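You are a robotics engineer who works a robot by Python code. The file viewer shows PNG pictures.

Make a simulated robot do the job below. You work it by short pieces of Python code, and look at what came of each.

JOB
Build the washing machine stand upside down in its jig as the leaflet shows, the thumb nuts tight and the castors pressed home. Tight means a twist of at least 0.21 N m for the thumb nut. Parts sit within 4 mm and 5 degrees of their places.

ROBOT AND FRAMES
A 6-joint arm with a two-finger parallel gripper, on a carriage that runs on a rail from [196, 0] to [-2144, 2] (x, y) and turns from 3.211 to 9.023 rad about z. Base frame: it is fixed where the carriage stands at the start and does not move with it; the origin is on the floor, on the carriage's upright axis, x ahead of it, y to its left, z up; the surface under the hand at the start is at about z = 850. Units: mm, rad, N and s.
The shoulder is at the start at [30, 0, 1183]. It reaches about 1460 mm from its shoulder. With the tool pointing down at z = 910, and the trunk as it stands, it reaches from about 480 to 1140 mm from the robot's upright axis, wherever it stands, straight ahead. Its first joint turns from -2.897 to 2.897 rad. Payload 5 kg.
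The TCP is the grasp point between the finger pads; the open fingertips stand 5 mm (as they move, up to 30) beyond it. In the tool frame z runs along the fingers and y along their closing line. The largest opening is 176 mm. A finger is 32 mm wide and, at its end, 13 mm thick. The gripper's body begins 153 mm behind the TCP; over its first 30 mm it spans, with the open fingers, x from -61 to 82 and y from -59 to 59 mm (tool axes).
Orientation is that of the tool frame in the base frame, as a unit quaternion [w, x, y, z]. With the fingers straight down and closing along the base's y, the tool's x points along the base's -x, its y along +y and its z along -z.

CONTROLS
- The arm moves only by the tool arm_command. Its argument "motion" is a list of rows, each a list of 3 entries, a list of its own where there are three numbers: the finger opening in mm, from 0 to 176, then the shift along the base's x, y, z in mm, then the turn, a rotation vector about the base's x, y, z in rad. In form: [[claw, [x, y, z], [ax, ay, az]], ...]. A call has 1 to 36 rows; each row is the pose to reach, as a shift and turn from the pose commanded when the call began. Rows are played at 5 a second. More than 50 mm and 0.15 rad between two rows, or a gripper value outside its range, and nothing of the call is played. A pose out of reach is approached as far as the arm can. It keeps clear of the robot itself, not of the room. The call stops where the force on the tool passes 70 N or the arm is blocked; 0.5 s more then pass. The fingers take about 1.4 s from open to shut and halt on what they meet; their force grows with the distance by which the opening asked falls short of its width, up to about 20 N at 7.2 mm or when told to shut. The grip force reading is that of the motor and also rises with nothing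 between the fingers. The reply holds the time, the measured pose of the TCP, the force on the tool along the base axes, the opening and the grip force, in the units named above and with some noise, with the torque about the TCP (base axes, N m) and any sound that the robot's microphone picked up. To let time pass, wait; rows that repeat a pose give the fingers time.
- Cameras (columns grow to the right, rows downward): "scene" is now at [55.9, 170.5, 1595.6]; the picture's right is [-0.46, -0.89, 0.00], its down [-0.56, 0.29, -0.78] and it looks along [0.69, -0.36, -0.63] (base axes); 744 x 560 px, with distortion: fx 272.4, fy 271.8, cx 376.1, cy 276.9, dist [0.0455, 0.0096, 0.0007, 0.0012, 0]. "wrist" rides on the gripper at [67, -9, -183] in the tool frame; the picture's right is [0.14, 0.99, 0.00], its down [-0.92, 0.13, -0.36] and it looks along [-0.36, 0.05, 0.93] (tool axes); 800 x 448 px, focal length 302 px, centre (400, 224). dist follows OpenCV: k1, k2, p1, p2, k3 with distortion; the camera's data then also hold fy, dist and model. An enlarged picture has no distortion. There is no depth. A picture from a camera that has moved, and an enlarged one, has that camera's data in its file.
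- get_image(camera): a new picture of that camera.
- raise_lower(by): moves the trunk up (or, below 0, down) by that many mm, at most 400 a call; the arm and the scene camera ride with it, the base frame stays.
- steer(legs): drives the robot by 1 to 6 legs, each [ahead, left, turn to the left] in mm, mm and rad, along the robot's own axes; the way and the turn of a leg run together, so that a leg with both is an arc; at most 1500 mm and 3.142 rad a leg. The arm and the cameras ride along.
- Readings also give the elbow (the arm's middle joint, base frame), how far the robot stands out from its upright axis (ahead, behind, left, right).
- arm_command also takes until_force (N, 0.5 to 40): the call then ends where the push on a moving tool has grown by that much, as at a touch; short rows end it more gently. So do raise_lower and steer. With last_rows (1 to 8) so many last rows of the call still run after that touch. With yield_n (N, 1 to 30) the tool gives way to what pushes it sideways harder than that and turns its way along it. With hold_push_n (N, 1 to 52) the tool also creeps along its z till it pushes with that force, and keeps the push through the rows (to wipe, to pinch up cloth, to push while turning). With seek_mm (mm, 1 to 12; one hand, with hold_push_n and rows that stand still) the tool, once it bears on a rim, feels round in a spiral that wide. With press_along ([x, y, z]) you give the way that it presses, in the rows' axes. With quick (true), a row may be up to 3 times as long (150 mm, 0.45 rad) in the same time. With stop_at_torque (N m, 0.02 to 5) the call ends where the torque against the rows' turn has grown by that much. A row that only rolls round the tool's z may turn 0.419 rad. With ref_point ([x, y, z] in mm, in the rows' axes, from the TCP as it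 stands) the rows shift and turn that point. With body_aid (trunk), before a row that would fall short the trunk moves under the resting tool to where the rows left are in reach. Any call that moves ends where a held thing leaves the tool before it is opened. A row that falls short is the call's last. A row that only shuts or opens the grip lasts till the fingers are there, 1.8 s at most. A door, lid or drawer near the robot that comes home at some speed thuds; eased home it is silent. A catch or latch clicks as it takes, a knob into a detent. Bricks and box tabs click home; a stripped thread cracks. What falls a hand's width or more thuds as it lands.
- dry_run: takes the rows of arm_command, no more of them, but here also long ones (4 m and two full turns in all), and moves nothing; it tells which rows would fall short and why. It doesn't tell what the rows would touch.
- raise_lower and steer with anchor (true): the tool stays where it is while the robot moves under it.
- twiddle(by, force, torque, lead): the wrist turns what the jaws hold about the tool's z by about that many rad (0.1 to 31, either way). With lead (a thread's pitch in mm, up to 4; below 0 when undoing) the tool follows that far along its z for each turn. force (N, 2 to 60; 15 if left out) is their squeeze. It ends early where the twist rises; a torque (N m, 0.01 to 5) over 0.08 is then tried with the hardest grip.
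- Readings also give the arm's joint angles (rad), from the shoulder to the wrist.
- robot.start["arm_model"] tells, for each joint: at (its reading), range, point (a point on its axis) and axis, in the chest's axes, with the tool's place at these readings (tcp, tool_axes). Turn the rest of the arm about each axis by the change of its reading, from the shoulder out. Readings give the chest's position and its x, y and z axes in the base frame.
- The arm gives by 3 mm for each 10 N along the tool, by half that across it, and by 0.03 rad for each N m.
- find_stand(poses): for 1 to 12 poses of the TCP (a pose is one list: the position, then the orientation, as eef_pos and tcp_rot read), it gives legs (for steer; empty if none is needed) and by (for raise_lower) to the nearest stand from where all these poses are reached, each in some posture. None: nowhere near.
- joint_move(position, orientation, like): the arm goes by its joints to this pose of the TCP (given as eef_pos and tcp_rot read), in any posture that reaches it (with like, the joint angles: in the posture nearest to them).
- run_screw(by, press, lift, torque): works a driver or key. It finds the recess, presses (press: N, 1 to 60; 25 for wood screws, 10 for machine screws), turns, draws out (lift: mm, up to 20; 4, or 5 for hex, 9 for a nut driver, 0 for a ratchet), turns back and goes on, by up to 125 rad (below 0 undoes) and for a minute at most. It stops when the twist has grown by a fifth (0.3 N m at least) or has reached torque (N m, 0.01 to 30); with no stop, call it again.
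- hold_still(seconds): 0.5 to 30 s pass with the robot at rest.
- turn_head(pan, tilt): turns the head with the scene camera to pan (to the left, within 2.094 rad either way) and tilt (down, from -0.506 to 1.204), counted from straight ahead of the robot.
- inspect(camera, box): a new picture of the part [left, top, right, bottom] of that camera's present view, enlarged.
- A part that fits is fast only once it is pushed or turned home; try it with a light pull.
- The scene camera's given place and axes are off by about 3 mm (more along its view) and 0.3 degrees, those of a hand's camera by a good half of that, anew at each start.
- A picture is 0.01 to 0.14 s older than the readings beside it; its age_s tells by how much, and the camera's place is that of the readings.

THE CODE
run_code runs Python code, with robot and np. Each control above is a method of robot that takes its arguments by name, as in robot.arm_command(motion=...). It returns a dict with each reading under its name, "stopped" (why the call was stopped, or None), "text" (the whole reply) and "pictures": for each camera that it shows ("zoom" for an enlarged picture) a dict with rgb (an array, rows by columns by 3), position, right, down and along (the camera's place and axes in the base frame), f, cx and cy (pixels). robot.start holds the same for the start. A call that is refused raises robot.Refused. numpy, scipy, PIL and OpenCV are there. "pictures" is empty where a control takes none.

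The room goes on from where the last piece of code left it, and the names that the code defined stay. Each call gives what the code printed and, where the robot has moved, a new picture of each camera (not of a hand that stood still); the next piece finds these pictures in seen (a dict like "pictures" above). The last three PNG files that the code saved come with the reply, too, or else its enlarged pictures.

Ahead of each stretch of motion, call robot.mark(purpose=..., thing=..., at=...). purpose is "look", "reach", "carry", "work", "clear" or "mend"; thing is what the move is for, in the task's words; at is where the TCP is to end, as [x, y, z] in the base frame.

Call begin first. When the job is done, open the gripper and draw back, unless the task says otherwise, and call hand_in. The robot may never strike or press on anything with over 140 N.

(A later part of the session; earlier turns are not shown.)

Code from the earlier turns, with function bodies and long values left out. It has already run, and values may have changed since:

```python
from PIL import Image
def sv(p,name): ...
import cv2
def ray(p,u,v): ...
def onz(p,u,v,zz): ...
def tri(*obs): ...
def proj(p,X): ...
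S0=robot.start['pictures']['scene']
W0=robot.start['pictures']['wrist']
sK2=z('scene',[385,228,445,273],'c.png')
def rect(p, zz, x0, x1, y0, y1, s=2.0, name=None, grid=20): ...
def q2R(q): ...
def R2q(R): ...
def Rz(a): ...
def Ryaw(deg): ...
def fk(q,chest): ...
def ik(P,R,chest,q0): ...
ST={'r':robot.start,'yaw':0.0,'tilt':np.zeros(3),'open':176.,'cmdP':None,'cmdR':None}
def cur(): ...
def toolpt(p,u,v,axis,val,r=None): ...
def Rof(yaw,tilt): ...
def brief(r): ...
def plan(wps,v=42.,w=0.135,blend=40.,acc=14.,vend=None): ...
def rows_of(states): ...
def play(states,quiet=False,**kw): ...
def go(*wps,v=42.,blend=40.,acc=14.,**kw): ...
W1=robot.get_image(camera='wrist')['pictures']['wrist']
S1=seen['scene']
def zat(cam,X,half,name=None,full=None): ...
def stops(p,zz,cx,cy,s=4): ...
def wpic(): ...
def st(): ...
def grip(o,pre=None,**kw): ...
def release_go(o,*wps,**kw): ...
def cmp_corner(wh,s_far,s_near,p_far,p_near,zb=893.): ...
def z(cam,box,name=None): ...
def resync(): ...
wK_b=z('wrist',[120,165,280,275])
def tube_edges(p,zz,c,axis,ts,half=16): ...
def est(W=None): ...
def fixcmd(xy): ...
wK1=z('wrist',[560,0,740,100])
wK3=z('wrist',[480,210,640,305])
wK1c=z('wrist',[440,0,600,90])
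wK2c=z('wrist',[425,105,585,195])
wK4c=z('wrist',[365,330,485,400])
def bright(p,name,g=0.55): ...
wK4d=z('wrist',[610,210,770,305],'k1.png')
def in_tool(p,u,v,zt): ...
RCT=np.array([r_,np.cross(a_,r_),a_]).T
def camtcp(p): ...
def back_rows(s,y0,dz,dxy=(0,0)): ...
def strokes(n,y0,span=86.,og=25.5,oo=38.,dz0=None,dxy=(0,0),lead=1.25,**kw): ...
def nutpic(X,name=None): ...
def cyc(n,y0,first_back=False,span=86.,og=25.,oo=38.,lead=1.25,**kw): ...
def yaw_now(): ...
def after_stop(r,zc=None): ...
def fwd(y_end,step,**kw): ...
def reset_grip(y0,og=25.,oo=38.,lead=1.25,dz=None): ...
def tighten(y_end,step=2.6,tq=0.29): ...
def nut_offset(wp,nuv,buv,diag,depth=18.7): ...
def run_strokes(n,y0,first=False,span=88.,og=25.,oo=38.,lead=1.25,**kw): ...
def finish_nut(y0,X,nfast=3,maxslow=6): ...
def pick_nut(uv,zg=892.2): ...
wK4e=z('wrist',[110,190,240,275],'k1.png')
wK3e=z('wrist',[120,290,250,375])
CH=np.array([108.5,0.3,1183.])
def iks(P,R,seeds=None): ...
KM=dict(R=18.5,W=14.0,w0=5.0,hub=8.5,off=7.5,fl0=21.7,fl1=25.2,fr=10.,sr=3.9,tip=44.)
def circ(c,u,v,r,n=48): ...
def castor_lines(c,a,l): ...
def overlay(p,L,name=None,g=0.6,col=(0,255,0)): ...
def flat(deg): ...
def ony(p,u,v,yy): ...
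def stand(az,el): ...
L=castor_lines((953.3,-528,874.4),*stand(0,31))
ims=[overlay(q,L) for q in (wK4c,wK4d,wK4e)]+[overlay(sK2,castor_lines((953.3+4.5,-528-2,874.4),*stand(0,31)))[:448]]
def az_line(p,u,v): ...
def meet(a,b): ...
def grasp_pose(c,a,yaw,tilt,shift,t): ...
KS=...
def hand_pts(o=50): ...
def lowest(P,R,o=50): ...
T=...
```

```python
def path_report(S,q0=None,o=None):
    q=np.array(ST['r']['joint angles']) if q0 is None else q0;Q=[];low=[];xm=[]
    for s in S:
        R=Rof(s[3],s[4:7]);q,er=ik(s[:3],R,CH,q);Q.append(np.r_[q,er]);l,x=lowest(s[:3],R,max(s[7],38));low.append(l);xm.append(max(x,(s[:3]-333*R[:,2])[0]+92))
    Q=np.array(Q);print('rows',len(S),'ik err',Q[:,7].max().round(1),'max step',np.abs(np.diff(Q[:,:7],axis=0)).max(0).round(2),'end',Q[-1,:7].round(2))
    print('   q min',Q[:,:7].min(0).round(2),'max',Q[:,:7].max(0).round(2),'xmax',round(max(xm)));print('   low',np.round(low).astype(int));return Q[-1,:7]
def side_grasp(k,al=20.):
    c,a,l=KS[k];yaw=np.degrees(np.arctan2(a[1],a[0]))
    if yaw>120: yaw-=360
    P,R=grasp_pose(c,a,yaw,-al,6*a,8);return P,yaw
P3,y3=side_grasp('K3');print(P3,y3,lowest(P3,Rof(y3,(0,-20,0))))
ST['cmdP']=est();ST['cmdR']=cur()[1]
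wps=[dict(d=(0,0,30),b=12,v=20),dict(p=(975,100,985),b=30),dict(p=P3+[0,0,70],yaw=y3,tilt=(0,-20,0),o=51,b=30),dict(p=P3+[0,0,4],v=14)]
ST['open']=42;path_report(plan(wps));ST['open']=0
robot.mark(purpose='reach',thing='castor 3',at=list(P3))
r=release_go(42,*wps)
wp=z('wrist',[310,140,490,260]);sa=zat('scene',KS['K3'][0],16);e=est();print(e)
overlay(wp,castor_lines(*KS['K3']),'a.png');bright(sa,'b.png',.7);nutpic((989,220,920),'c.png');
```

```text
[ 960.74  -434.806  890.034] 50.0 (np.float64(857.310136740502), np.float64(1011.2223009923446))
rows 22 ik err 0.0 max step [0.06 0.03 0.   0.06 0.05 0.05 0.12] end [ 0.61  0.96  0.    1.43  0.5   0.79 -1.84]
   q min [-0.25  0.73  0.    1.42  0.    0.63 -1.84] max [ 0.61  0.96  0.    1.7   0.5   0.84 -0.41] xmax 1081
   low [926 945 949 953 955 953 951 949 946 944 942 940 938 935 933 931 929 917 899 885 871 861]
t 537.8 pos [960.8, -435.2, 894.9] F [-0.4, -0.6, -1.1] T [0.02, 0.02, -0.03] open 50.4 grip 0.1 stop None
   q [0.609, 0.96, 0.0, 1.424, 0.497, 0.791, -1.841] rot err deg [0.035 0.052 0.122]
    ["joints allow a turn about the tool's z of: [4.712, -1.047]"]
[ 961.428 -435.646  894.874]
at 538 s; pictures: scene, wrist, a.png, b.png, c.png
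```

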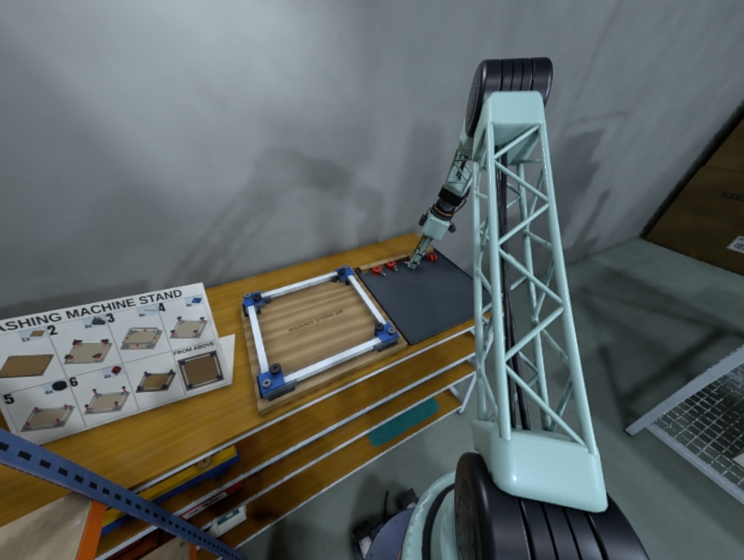

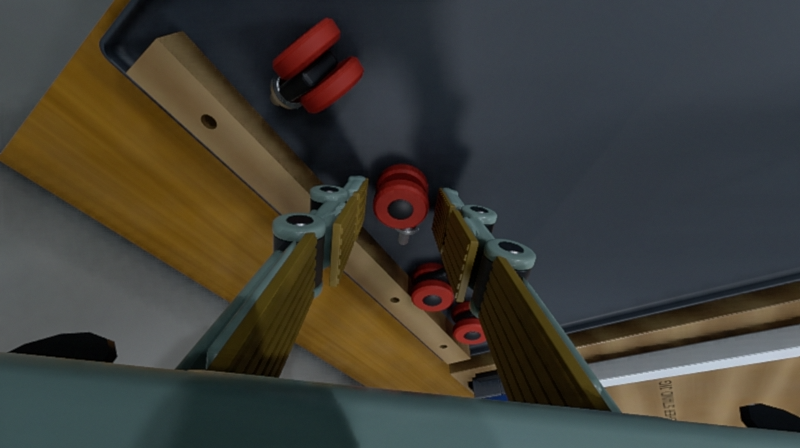

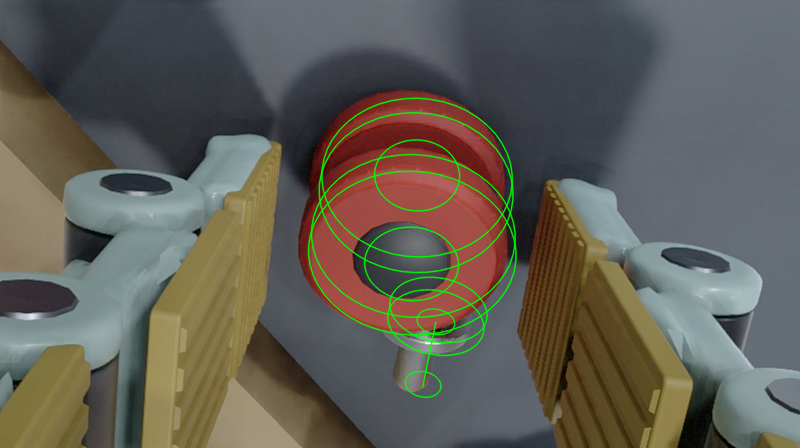

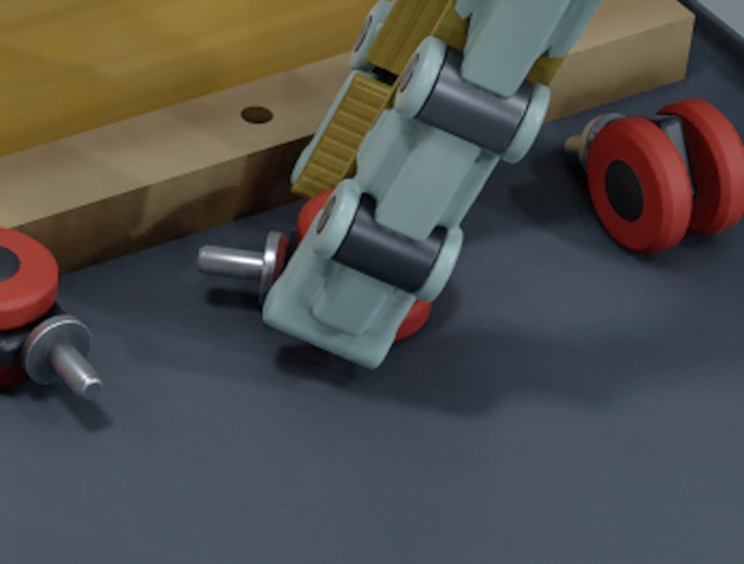

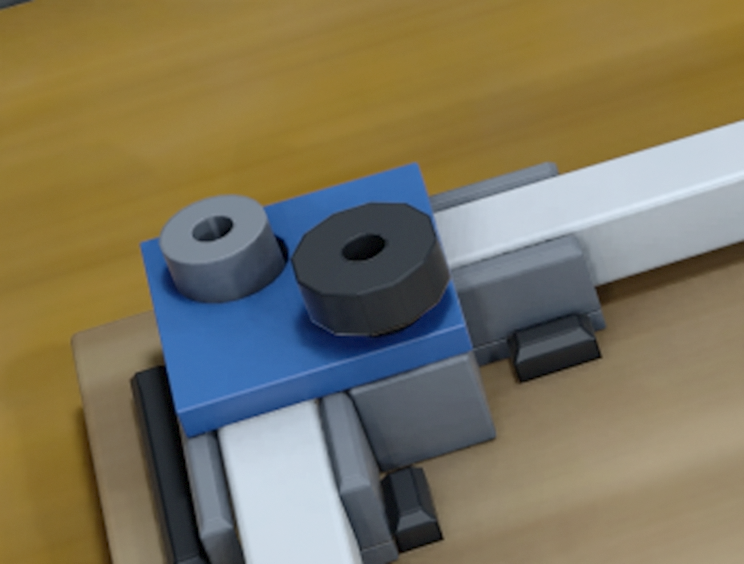

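```python
wK4f=z('wrist',[250,5,390,125])
r=grip(0,pre=[dict(d=(0,0,890.2-e[2]),o=45)]);e0=est();print(e0)
wp=z('wrist',[310,140,490,260]);bright(wp,'a.png');sa=zat('scene',KS['K3'][0],16);bright(sa,'b.png',.7)
TIP=np.array([-35.7,8.9,34.2])
BOSS={'NR':np.array([637.3,-131.0,920.3]),'NL':np.array([637.5,249.5,920.3]),'FL':np.array([1018.,249.,920.3]),'FR':np.array([1017.7,-131.8,920.3])}
def tcp_for(tip,yaw,tilt,TIPt): return np.array(tip,float)-Rof(yaw,tilt)@TIPt
Ph=tcp_for(BOSS['NR']+[0,0,12],90,(0,70,0),TIP);print(Ph)
wps=[dict(d=(0,0,12),b=3,v=5),dict(d=(0,0,75),b=30,v=22),dict(p=Ph+[0,0,45],yaw=90,tilt=(0,70,0),b=20),dict(p=Ph,v=10)]
path_report(plan(wps,acc=8));
```

```text
t 538.9 pos [960.9, -434.6, 890.4] F [0.8, 0.6, -0.5] T [0.02, 0.01, 0.02] open 38.1 grip 19.9 stop None
   q [0.609, 0.963, 0.0, 1.426, 0.499, 0.785, -1.845] rot err deg [-0.013  0.154  0.13 ]
    ["joints allow a turn about the tool's z of: [4.712, -1.047]"]
[ 960.837 -434.753  890.816]
[ 646.2   -111.073  977.544]
rows 24 ik err 0.0 max step [0.09 0.04 0.   0.08 0.18 0.08 0.17] end [-0.38  0.88  0.    2.32 -1.21  1.2   0.06]
   q min [-0.38  0.65  0.    1.42 -1.21  0.74 -1.84] max [0.61 0.96 0.   2.33 0.5  1.22 0.06] xmax 1009
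   low [861 866 876 892 913 937 948 953 958 959 962 964 968 971 975 980 985 990 994 991 978 969 959 953]
at 539 s; pictures: scene, wrist, a.png, b.png
```

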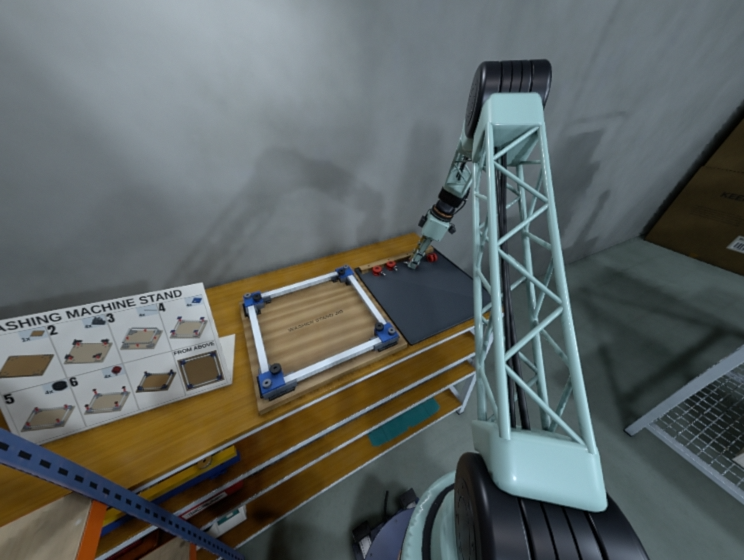

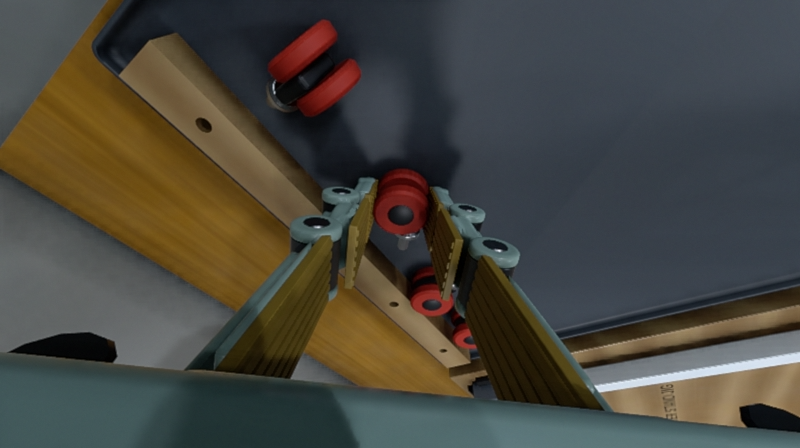

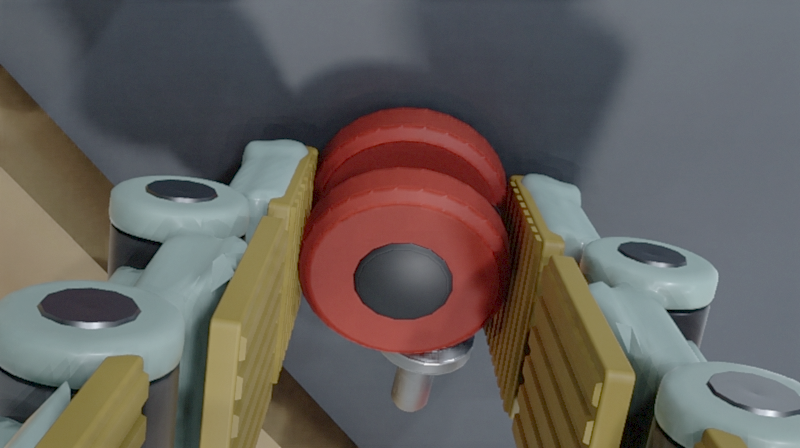

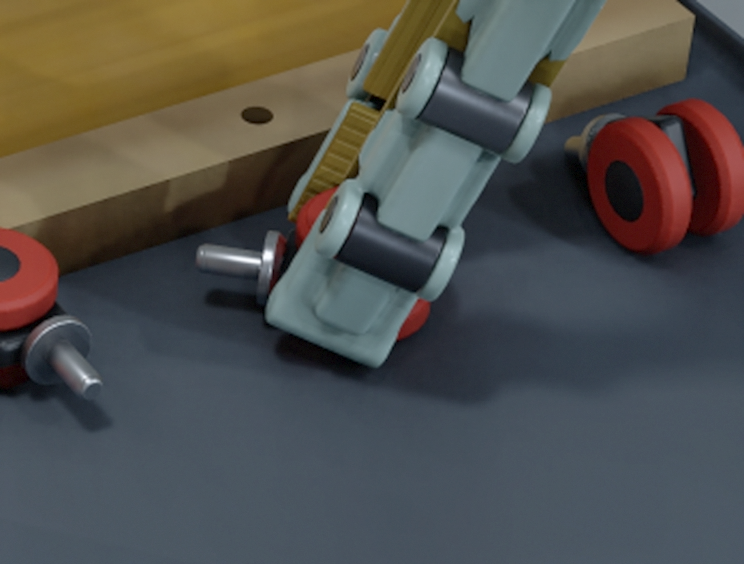

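```python
w_grip=wp
robot.mark(purpose='carry',thing='castor 3',at=list(Ph-[0,0,30]))
r=go(*wps,acc=8)
wp=z('wrist',[330,170,490,300]);bright(wp,'a.png');sa=zat('scene',BOSS['NR']+[0,0,15],16);bright(sa,'b.png',.7);e=est();print(e)
```

```text
t 544.2 pos [645.3, -112.9, 977.4] F [-0.1, -0.1, -0.6] T [0.02, -0.01, 0.0] open 38.1 grip 19.7 stop None
   q [-0.375, 0.88, 0.0, 2.323, -1.213, 1.203, 0.056] rot err deg [-0.256  0.179 -0.027]
    ["joints allow a turn about the tool's z of: [2.967, -2.967]"]
[ 645.12  -112.352  977.124]
at 544 s; pictures: scene, wrist, a.png, b.png
```

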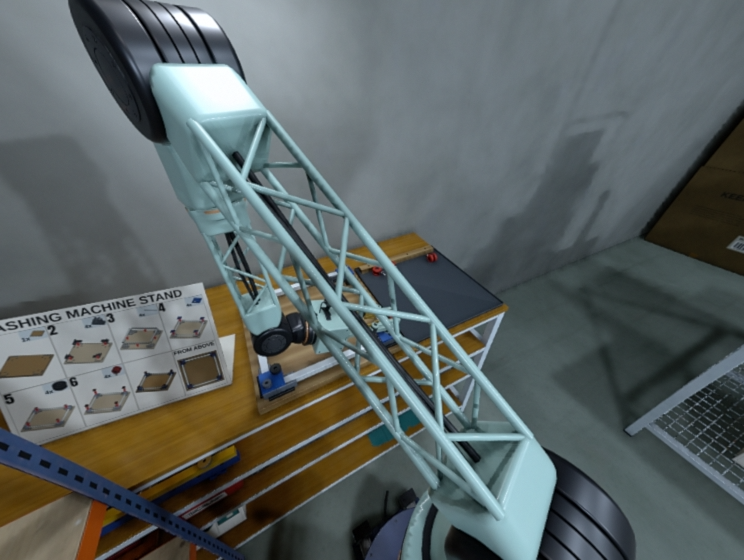

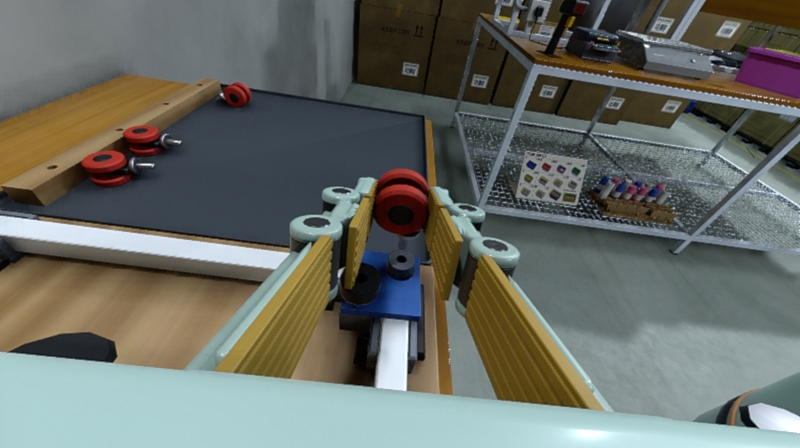

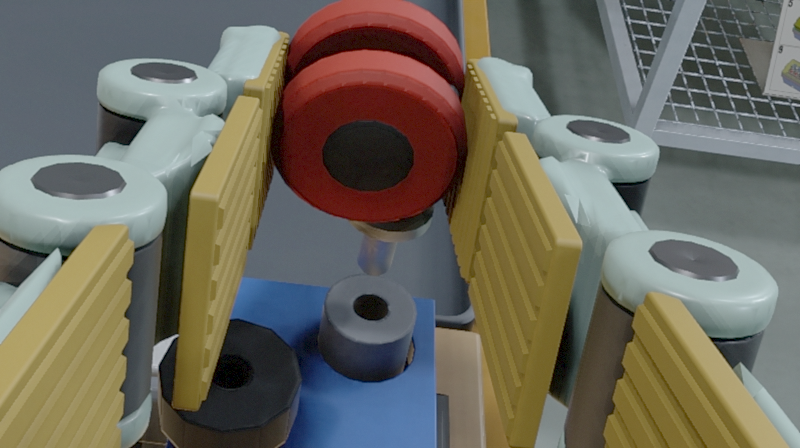

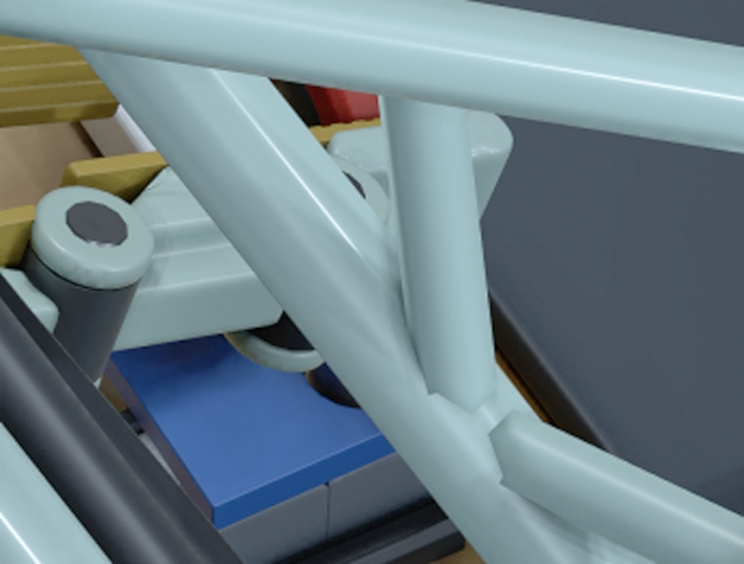

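```python
def camR(p): return np.array([p['right'],p['down'],p['along']]).T
def camTool(p): return camR(p)@RCT.T
zoff=camtcp(w_grip)[2]-e0[2];print('zoff',zoff)
hub=onz(w_grip,403,281,870.3+14.2+zoff);tip=onz(w_grip,410,402,870.3+zoff);print(hub,tip,np.linalg.norm((tip-hub)[:2]))
ang=np.degrees(np.arctan2(*(tip-hub)[[1,0]])-np.arctan2(8,44.5));print('angle',ang)
c=np.array([hub[0],hub[1],870.3+zoff]);a,l=flat(ang)
im1=overlay(w_grip,castor_lines(c,a,l))
def to_tool(p,c,a,l):
    R=camTool(p);P=camtcp(p);return R.T@(c-P),R.T@a,R.T@l
def from_tool(p,c,a,l):
    R=camTool(p);P=camtcp(p);return P+R@c,R@a,R@l
KT=to_tool(w_grip,c,a,l);print('in tool',KT)
cb,ab,lb=from_tool(wp,*KT);print('now',cb,ab,lb)
zo=camtcp(wp)[2]-e[2]
hole=onz(wp,371,307,920.3+zo);tp=cb+ab*KM['tip']+lb*KM['off'];print('hole',hole,'tip',tp,'shift',hole-tp)
X,Y=np.eye(3)[:2]
im2=overlay(wp,castor_lines(cb,ab,lb)+[circ(hole,X,Y,11),circ(hole,X,Y,4.2),circ(hole-[0,0,12],X,Y,11)])
Image.fromarray(np.vstack([im1,im2])).save('a.png')
```

```text
zoff 0.3992475582089128
[ 961.676 -432.803  884.899] [ 985.063 -394.204  870.699] 45.131098793446256
angle 48.59669433268545
in tool (array([ 4.913,  0.785, 20.041]), array([-0.94 , -0.027,  0.34 ]), array([-0.025,  1.   ,  0.01 ]))
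now [ 644.028 -132.1    974.384] [ 0.022 -0.001 -1.   ] [-1.    -0.001 -0.022]
hole [ 636.351 -129.006  919.744] tip [ 637.    -132.137  929.721] shift [-0.649  3.131 -9.977]
at 544 s; pictures: a.png
```

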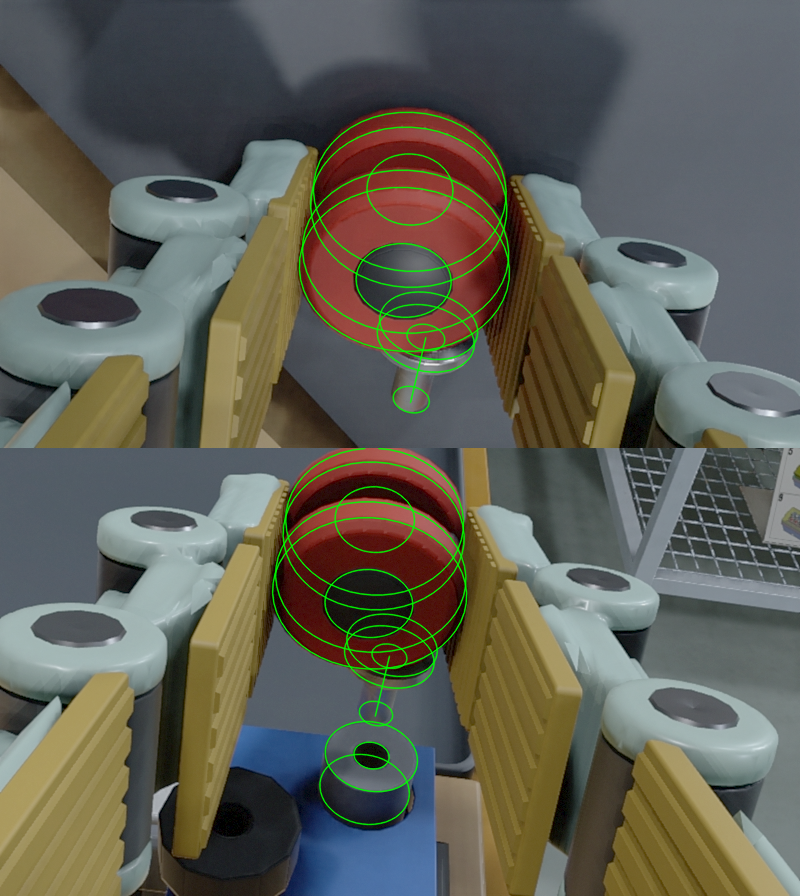

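```python
robot.mark(purpose='carry',thing='castor 3',at=[645.5,-109,948])
r=go(dict(d=[-0.6,2.2,-7.0],v=10))
wp2=z('wrist',[330,170,490,300],'a.png')
c,a,l=from_tool(wp2,*KT)
ex,ey,ez=np.eye(3)
Hh=np.array([636.35,-129.0,919.7])
L=castor_lines(c,a,l)+[circ(Hh,ex,ey,11),circ(Hh,ex,ey,4.25)]
overlay(wp2,L,'b.png'); bright(wp2,'a.png',0.6)
print(camtcp(wp2),est(), c+l*8+a*44.5, a)
```

```text
t 545.0 pos [645.3, -109.3, 970.0] F [-0.4, 0.4, -1.0] T [-0.01, 0.0, 0.05] open 38.1 grip 19.5 stop None
   q [-0.379, 0.892, 0.0, 2.32, -1.211, 1.199, 0.065] rot err deg [-0.256  0.179 -0.027]
    ["joints allow a turn about the tool's z of: [2.793, -2.967]"]
[ 644.752 -109.642  970.347] [ 645.12  -109.602  970.324] [ 636.928 -130.184  923.499] [ 0.022 -0.    -1.   ]
at 545 s; pictures: scene, wrist, b.png, a.png
```

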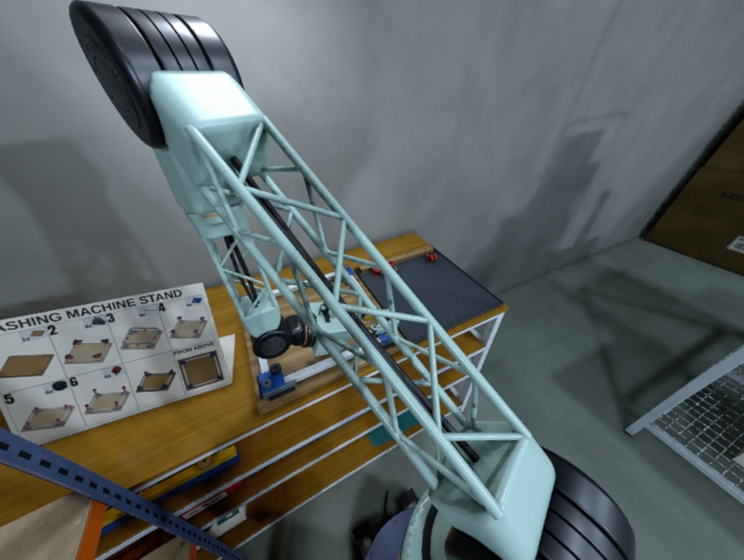

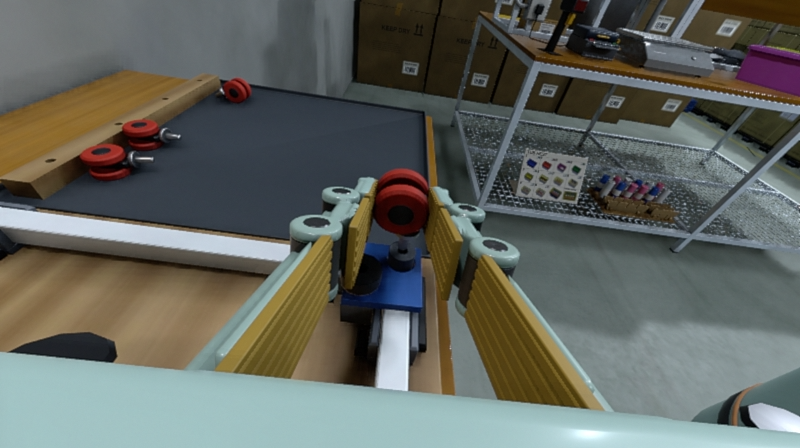

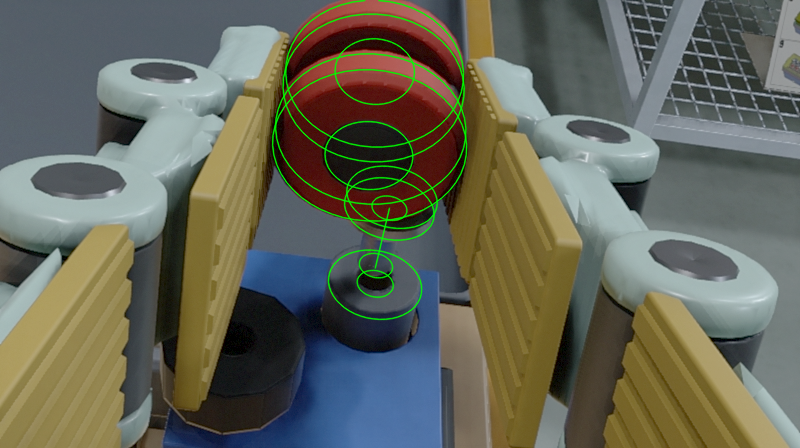

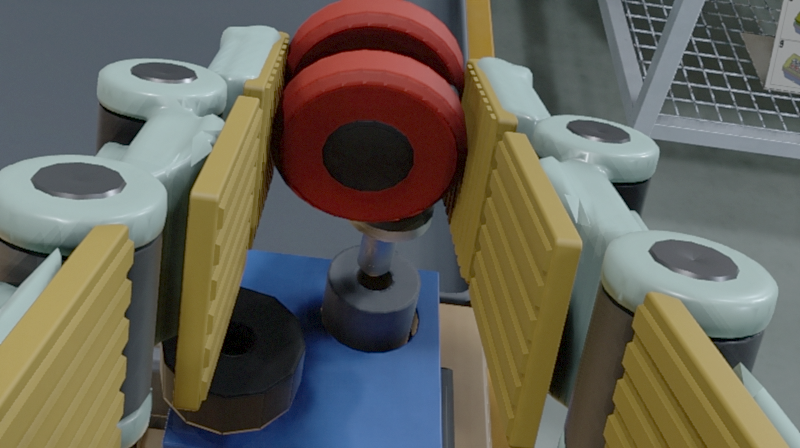

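```python
r=go(dict(d=[-0.3,0.3,-5],v=2.0,b=1),dict(d=[0,0,-17],v=4),until_force=8)
print(r['text'])
wp3=z('wrist',[330,170,490,300]); bright(wp3,'a.png',0.6); print(est())
```

```text
t 546.7 pos [644.6, -109.5, 950.0] F [0.9, -3.2, 3.0] T [-0.17, 0.33, -0.04] open 38.1 grip 20.1 stop None
   q [-0.38, 0.93, 0.0, 2.313, -1.225, 1.189, 0.098] rot err deg [-0.236  0.159  0.086]
    ["joints allow a turn about the tool's z of: [2.793, -2.967]", 'heard: snap']
clock: 546.7
eef_pos: [644.6, -109.5, 950.0]
tcp_rot: [0.407, 0.579, -0.577, 0.406]
contact_force: [0.9, -3.2, 3.0]
wrist_torque: [-0.17, 0.33, -0.04]
opening: 38.1
grip_force: 20.1
joint angles: [-0.38, 0.93, 0.0, 2.313, -1.225, 1.189, 0.098]
elbow: [645.7, 203.3, 1533.5]
joints allow a turn about the tool's z of: [2.793, -2.967]
trunk travel left (down, up): [-150.0, 200.0]
robot x, y, heading: [107.8, -1.9, 0.002]
stands out: [639.0, 2483.0, 358.0, 247.0]
chest position: [107.9, 0.7, 1182.5]
chest axes: [[1.0, 0.0014, 0.0], [-0.0014, 1.0, 0.0], [0.0, 0.0, 1.0]]
head pan, tilt: [-0.48, 0.682]
heard: snap
[ 644.488 -109.689  949.546]
at 547 s; pictures: scene, wrist, a.png
```

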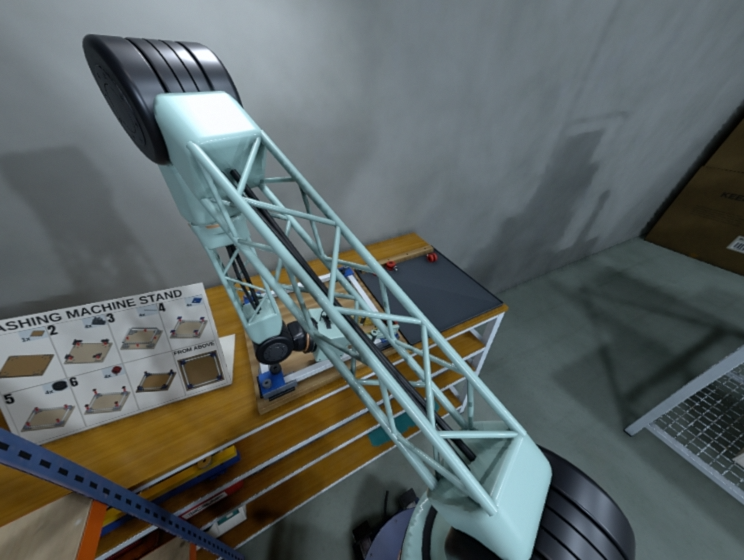

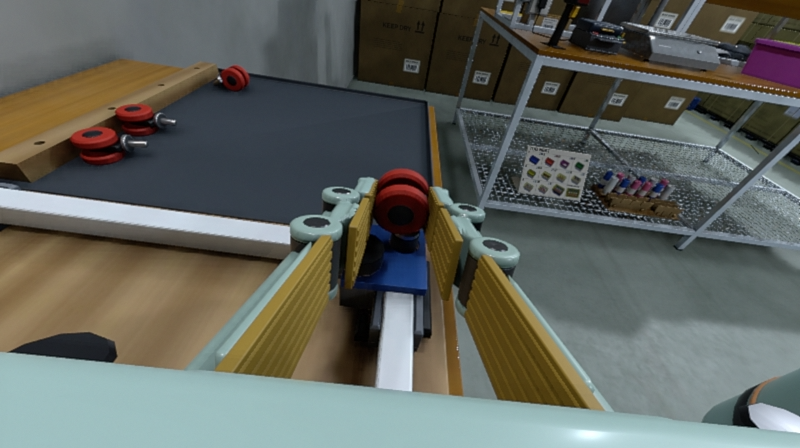

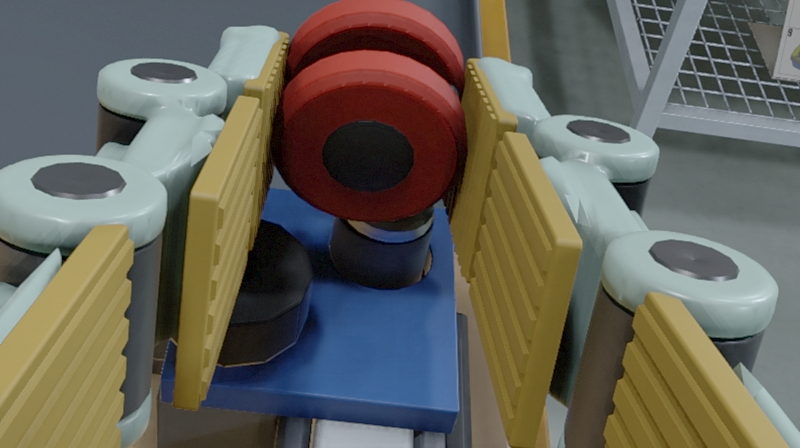

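```python
robot.mark(purpose='work',thing='castor 3',at=[645,-109,948])
S=st()
def offs(*dz): 
    out=[]
    for d in dz:
        s=S.copy(); s[2]+=d; out.append(s)
    return out
r=play(offs(-1.5,-3,-3,-3)); print(est())
r=play(offs(0,2.5,4,4,4)); print(est())
wp4=z('wrist',[330,170,490,300]); bright(wp4,'a.png',0.6)
```

```text
t 547.5 pos [644.3, -109.6, 949.4] F [3.6, -3.4, 9.4] T [-0.22, 0.22, 0.01] open 38.1 grip 19.9 stop None
   q [-0.38, 0.934, 0.0, 2.309, -1.223, 1.192, 0.093] rot err deg [-0.369  0.385  0.126]
    ['mean force: [3.29, -3.65, 9.41]', "joints allow a turn about the tool's z of: [2.793, -2.967]"]
[ 644.894 -109.387  949.188]
t 548.6 pos [643.9, -110.1, 950.8] F [3.8, 0.8, -6.3] T [0.09, 0.31, -0.02] open 38.1 grip 19.5 stop None
   q [-0.379, 0.922, 0.0, 2.313, -1.222, 1.183, 0.082] rot err deg [0.328 0.63  0.053]
    ['mean force: [3.27, 0.32, -6.86]', "joints allow a turn about the tool's z of: [2.793, -2.967]"]
[ 644.626 -109.418  950.703]
at 549 s; pictures: scene, wrist, a.png
```

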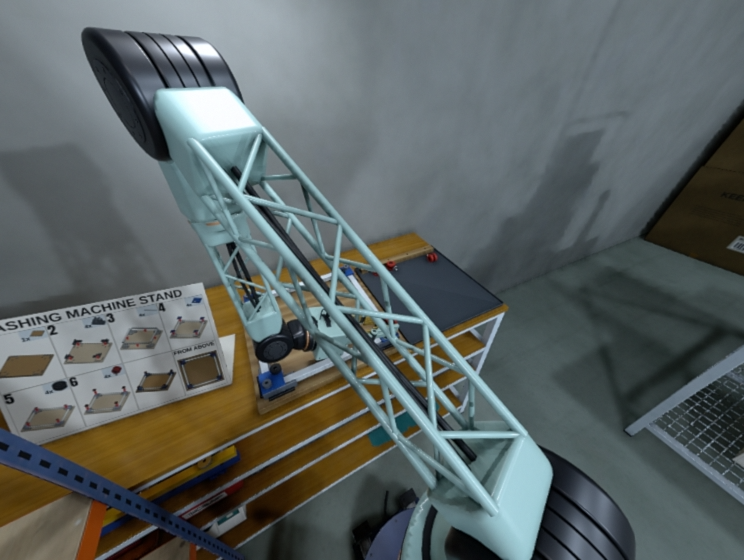

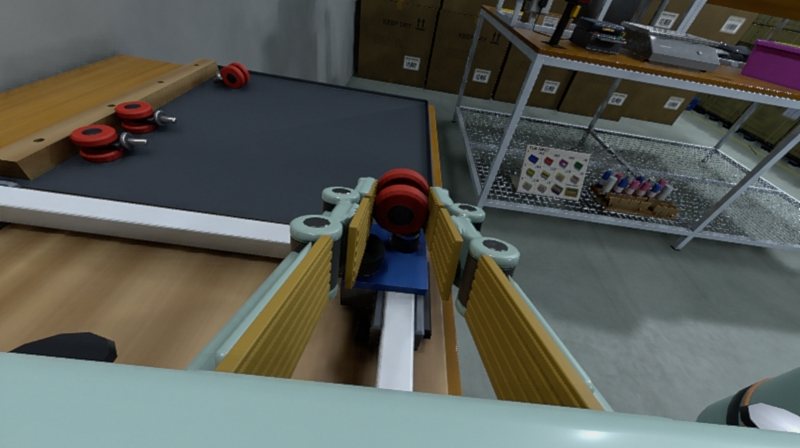

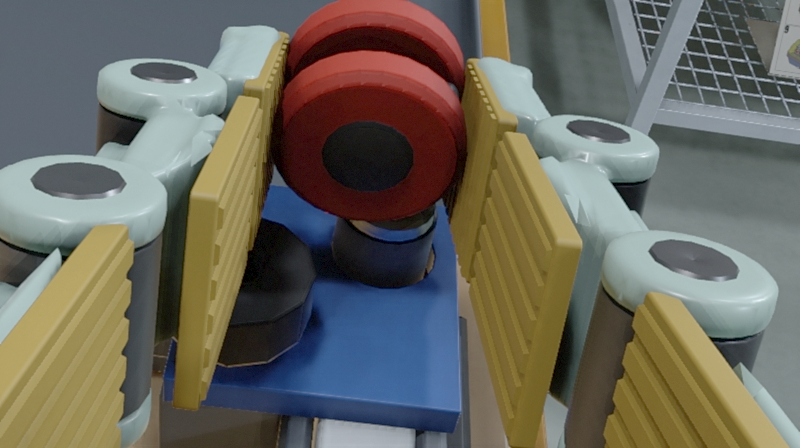

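```python
P1,y1=side_grasp('K1');print(P1,y1)
wps=[dict(d=[0,15,55],v=25),dict(p=[800,-150,1080],yaw=-20,tilt=[0,25,0],b=120),dict(p=P1+[0,0,70],yaw=y1,tilt=[0,-20,0],b=30),dict(p=P1+[0,0,25],v=20)]
S=plan(wps);print(len(S));path_report(S)
```

```text
[ 988.461 -260.274  890.034] -169.00000000000003
41
rows 41 ik err 0.0 max step [0.05 0.05 0.   0.08 0.1  0.08 0.18] end [ 0.24  1.05  0.    1.16 -0.15  1.26  2.78]
   q min [-0.4   0.64  0.    1.15 -1.21  0.75 -0.34] max [0.32 1.05 0.   2.31 0.19 1.39 2.78] xmax 1192
   low [ 938  960  977  985  991  995  999 1003 1007 1011 1015 1018 1021 1023 1024 1025 1025 1024 1023 1021 1019 1017 1014 1010 1006 1002  997  992  987  981  974
  968  962  955  949  943  936  927  912  892  882]
at 549 s; pictures: none, as the robot has not moved
```

```python
robot.mark(purpose='clear',thing='castor 3',at=[645,-94,1005])
s=st(); s[2]-=2.5
s2=s.copy(); s2[7]=51
ST0=dict(ST); ST['cmdP']=s[:3].copy(); ST['open']=51
wps=[dict(d=[0,15,57],v=25),dict(p=[800,-150,1080],yaw=-20,tilt=[0,25,0],b=120),dict(p=P1+[0,0,70],yaw=y1,tilt=[0,-20,0],b=30),dict(p=P1+[0,0,25],v=20)]
S=plan(wps); ST['cmdP']=ST0['cmdP']; ST['open']=ST0['open']
r=play([s,s2]+list(S[:4]))
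if not r['stopped']:
    robot.mark(purpose='reach',thing='castor 1',at=list(P1))
    r=play(S[4:])
W=wpic()
wk=zat('wrist',KS['K1'][0],90)
overlay(wk,castor_lines(*KS['K1']),'a.png'); bright(wk,'b.png',0.6)
print(est(),camtcp(wk))
```

```text
t 550.6 pos [660.3, -100.6, 1012.9] F [-0.3, -0.4, -1.1] T [0.02, 0.0, 0.03] open 50.7 grip 0.1 stop None
   q [-0.33, 0.792, 0.0, 2.197, -1.004, 1.227, -0.145] rot err deg [-0.037  0.207  0.161]
    ["joints allow a turn about the tool's z of: [3.142, -2.793]"]
t 559.0 pos [988.1, -260.0, 914.4] F [0.5, 0.2, -0.4] T [-0.01, 0.03, -0.01] open 50.7 grip 0.1 stop None
   q [0.246, 1.045, 0.0, 1.157, -0.15, 1.262, 2.773] rot err deg [0.307 0.052 0.019]
    ["joints allow a turn about the tool's z of: [0.175, -5.76]"]
[ 987.625 -259.266  914.744] [ 987.011 -258.857  915.281]
at 559 s; pictures: scene, wrist, a.png, b.png
```

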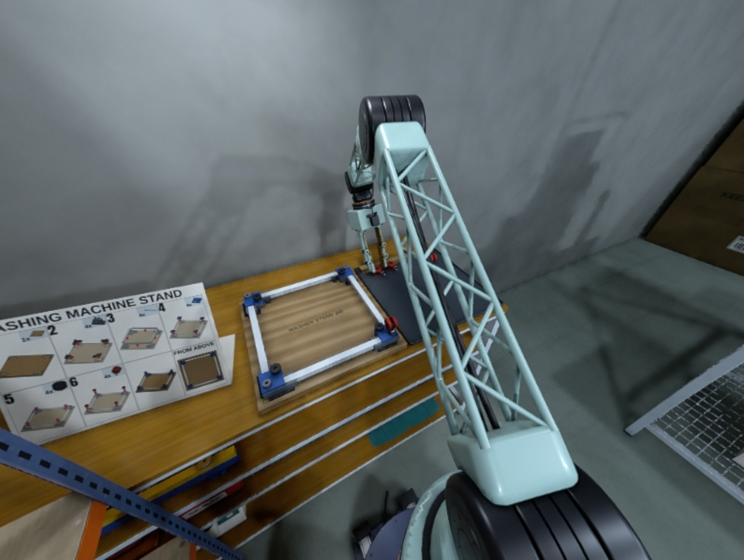

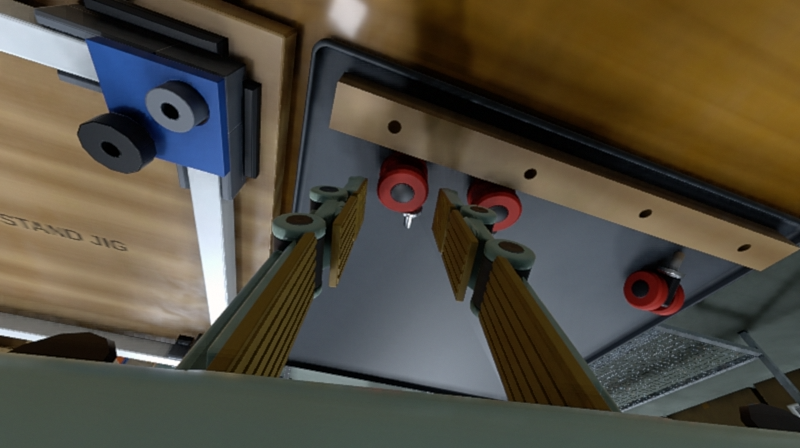

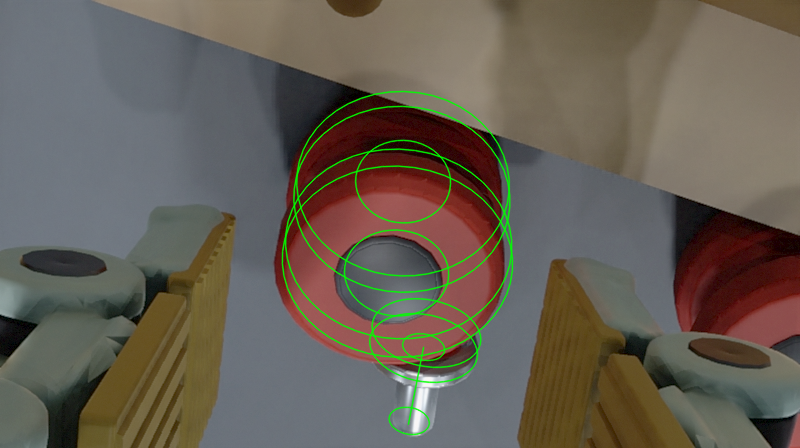

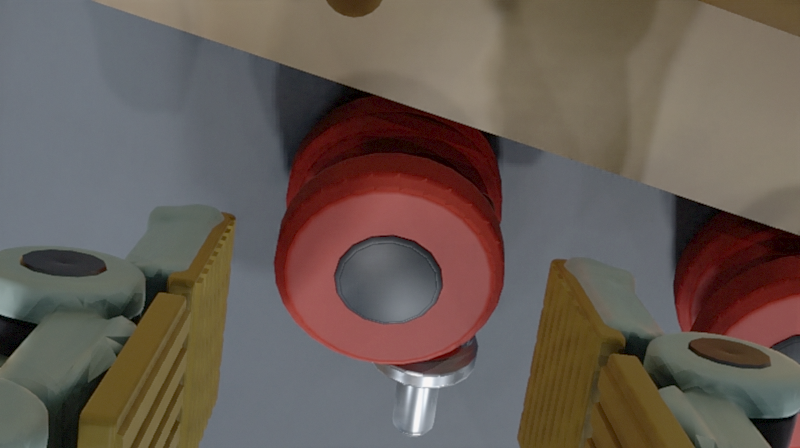

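```python
def fitK(p,hub,tip,sgn=1,zc=870.3):
    H=onz(p,*hub,zc+14.2);T=onz(p,*tip,zc)
    c=H.copy();c[2]=zc;d=T-c
    ang=np.arctan2(d[1],d[0]);L=np.hypot(d[0],d[1])
    return c,np.degrees(ang),L
print(KS['K1'])
c,ang,L=fitK(wk,(388.5,279),(413.5,424));print(c,ang,L,np.hypot(8,43.5))
a0,l0=KS['K1'][1:];sg=np.sign(np.cross(a0,l0)[2]);print(sg)
th=np.radians(ang-sg*np.degrees(np.arctan2(8,43.5)));a=np.array([np.cos(th),np.sin(th),0]);l=sg*np.cross([0,0,1],a)
print(np.degrees(th))
overlay(wk,castor_lines(c,a,l),'a.png')
K1n=(c,a,l)
```

```text
(array([ 987.3, -260.5,  870.3]), array([-0.982, -0.191,  0.   ]), array([ 0.191, -0.982,  0.   ]))
[ 985.821 -259.703  870.3  ] -155.77122734795705 44.19959576512787 44.22951503238533
1.0
-166.19193974475155
at 559 s; pictures: a.png
```

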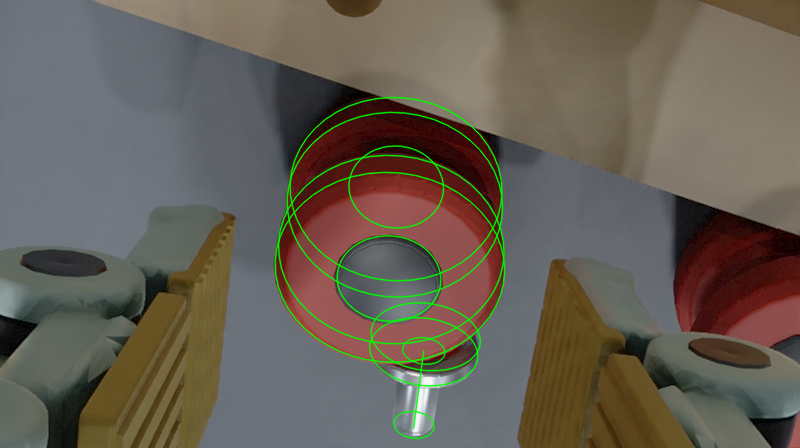

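```python
th=np.radians(-166.0);a=np.array([np.cos(th),np.sin(th),0]);l=np.cross([0,0,1],a)
KS['K1']=(np.array([986.8,-260.4,870.3]),a,l)
P1,y1=side_grasp('K1');print(P1,y1)
r=go(dict(p=P1+[0,0,4],yaw=y1,v=14),until_force=6)
if not r['stopped']:
    r=grip(0,pre=[dict(p=[P1[0],P1[1],890.2])])
wg1=z('wrist',[310,140,490,260]);bright(wg1,'b.png',0.6)
overlay(wg1,castor_lines(*from_tool(wg1,*KT)),'a.png');print(est(),camtcp(wg1))
```

```text
[ 987.947 -260.114  890.034] -166.0
t 560.3 pos [986.3, -261.9, 893.9] F [0.6, 0.4, 0.0] T [0.01, 0.0, 0.0] open 50.7 grip 0.0 stop None
   q [0.241, 1.059, 0.0, 1.176, -0.168, 1.218, 2.742] rot err deg [ 0.051 -0.272 -0.007]
    ["joints allow a turn about the tool's z of: [0.175, -5.76]"]
t 561.4 pos [986.3, -261.4, 889.6] F [-0.2, -0.4, -0.4] T [0.01, 0.0, 0.03] open 38.0 grip 19.1 stop None
   q [0.241, 1.061, 0.0, 1.182, -0.168, 1.211, 2.744] rot err deg [ 0.032 -0.274 -0.119]
    ["joints allow a turn about the tool's z of: [0.175, -5.76]"]
[ 986.696 -261.038  889.579] [ 987.249 -260.835  889.475]
at 561 s; pictures: scene, wrist, b.png, a.png
```

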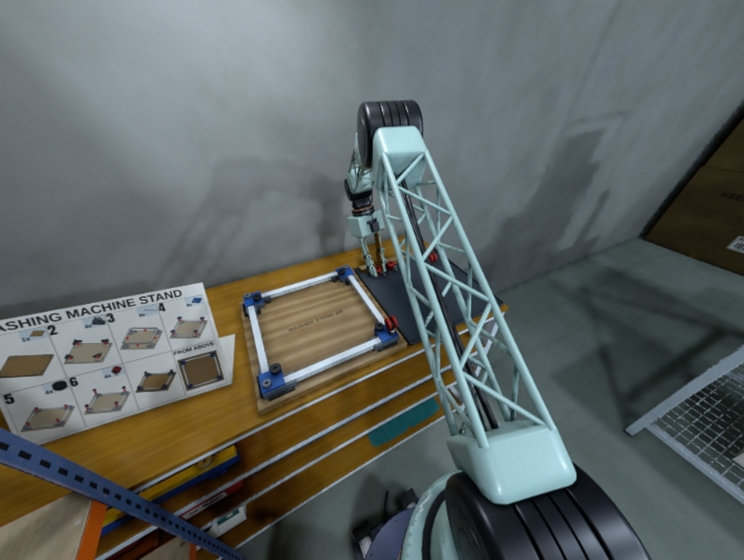

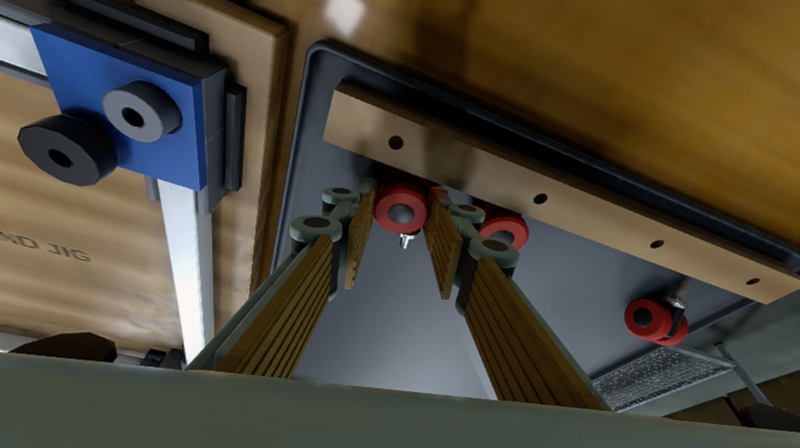

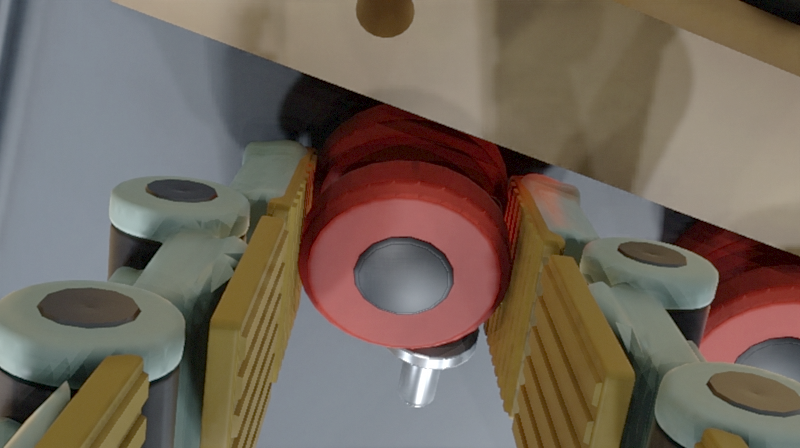

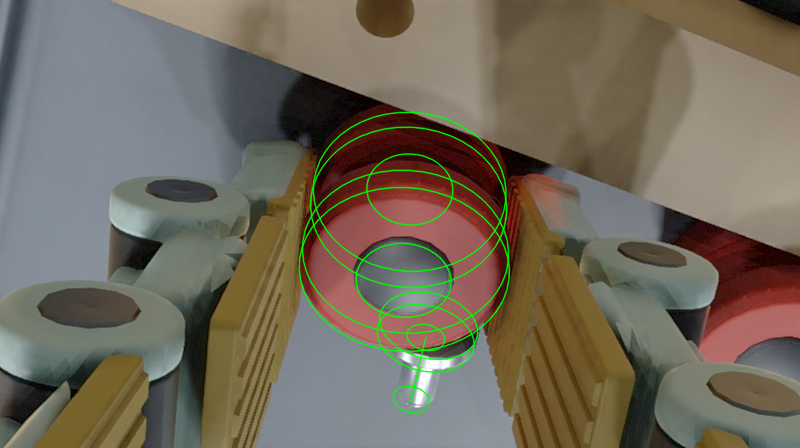

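```python
def inhand(p,hub,tip,off=8.):
    c,ang,L=fitK(p,hub,tip)
    th=np.radians(ang-np.degrees(np.arctan2(off,43.5)));a=np.array([np.cos(th),np.sin(th),0]);l=np.cross([0,0,1],a)
    print('L',L,'ang',np.degrees(th));return to_tool(p,c,a,l)
KT3=KT
KT1=inhand(wg1,(404,275),(416.5,396));print(KT1,KT3)
overlay(wg1,castor_lines(*from_tool(wg1,*KT1)),'a.png')
def tipof(K): return K[0]+K[2]*8+K[1]*44.5
print(tipof(KT1),tipof(KT3))
Ph=tcp_for(BOSS['FL']+[0,0,12],-90,(0,70,0),tipof(KT1));print(Ph, Rof(-90,(0,70,0))@KT1[1])
wps=[dict(d=[0,0,12],v=5,b=3),dict(d=[-5,0,95],v=30,b=50),dict(p=[1000,50,1040],yaw=-105,tilt=[0,55,0],b=100),dict(p=Ph+[0,0,30],yaw=-90,tilt=[0,70,0],b=20),dict(p=Ph,v=14)]
S=plan(wps);path_report(S)
```

```text
L 44.204866260776726 ang -166.21132105977978
(array([ 6.744,  0.705, 17.953]), array([-0.941, -0.004,  0.337]), array([-0.004,  1.   ,  0.001])) (array([ 4.913,  0.785, 20.041]), array([-0.94 , -0.027,  0.34 ]), array([-0.025,  1.   ,  0.01 ]))
[-35.184   8.517  32.957] [-37.12    7.566  35.253]
[1009.483  230.064  976.634] [-0.004 -0.005 -1.   ]
rows 24 ik err 0.0 max step [0.04 0.07 0.   0.1  0.2  0.14 0.26] end [0.1  1.05 0.   1.53 1.3  1.33 0.58]
   q min [ 0.1   0.69  0.    1.17 -0.17  0.61  0.58] max [0.26 1.06 0.   1.77 1.3  1.33 2.74] xmax 1190
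   low [ 862  867  881  908  938  963  972  977  980  982  985  988  991  994  997 1000 1002 1001  998  992  986  977  961  952]
at 561 s; pictures: a.png
```

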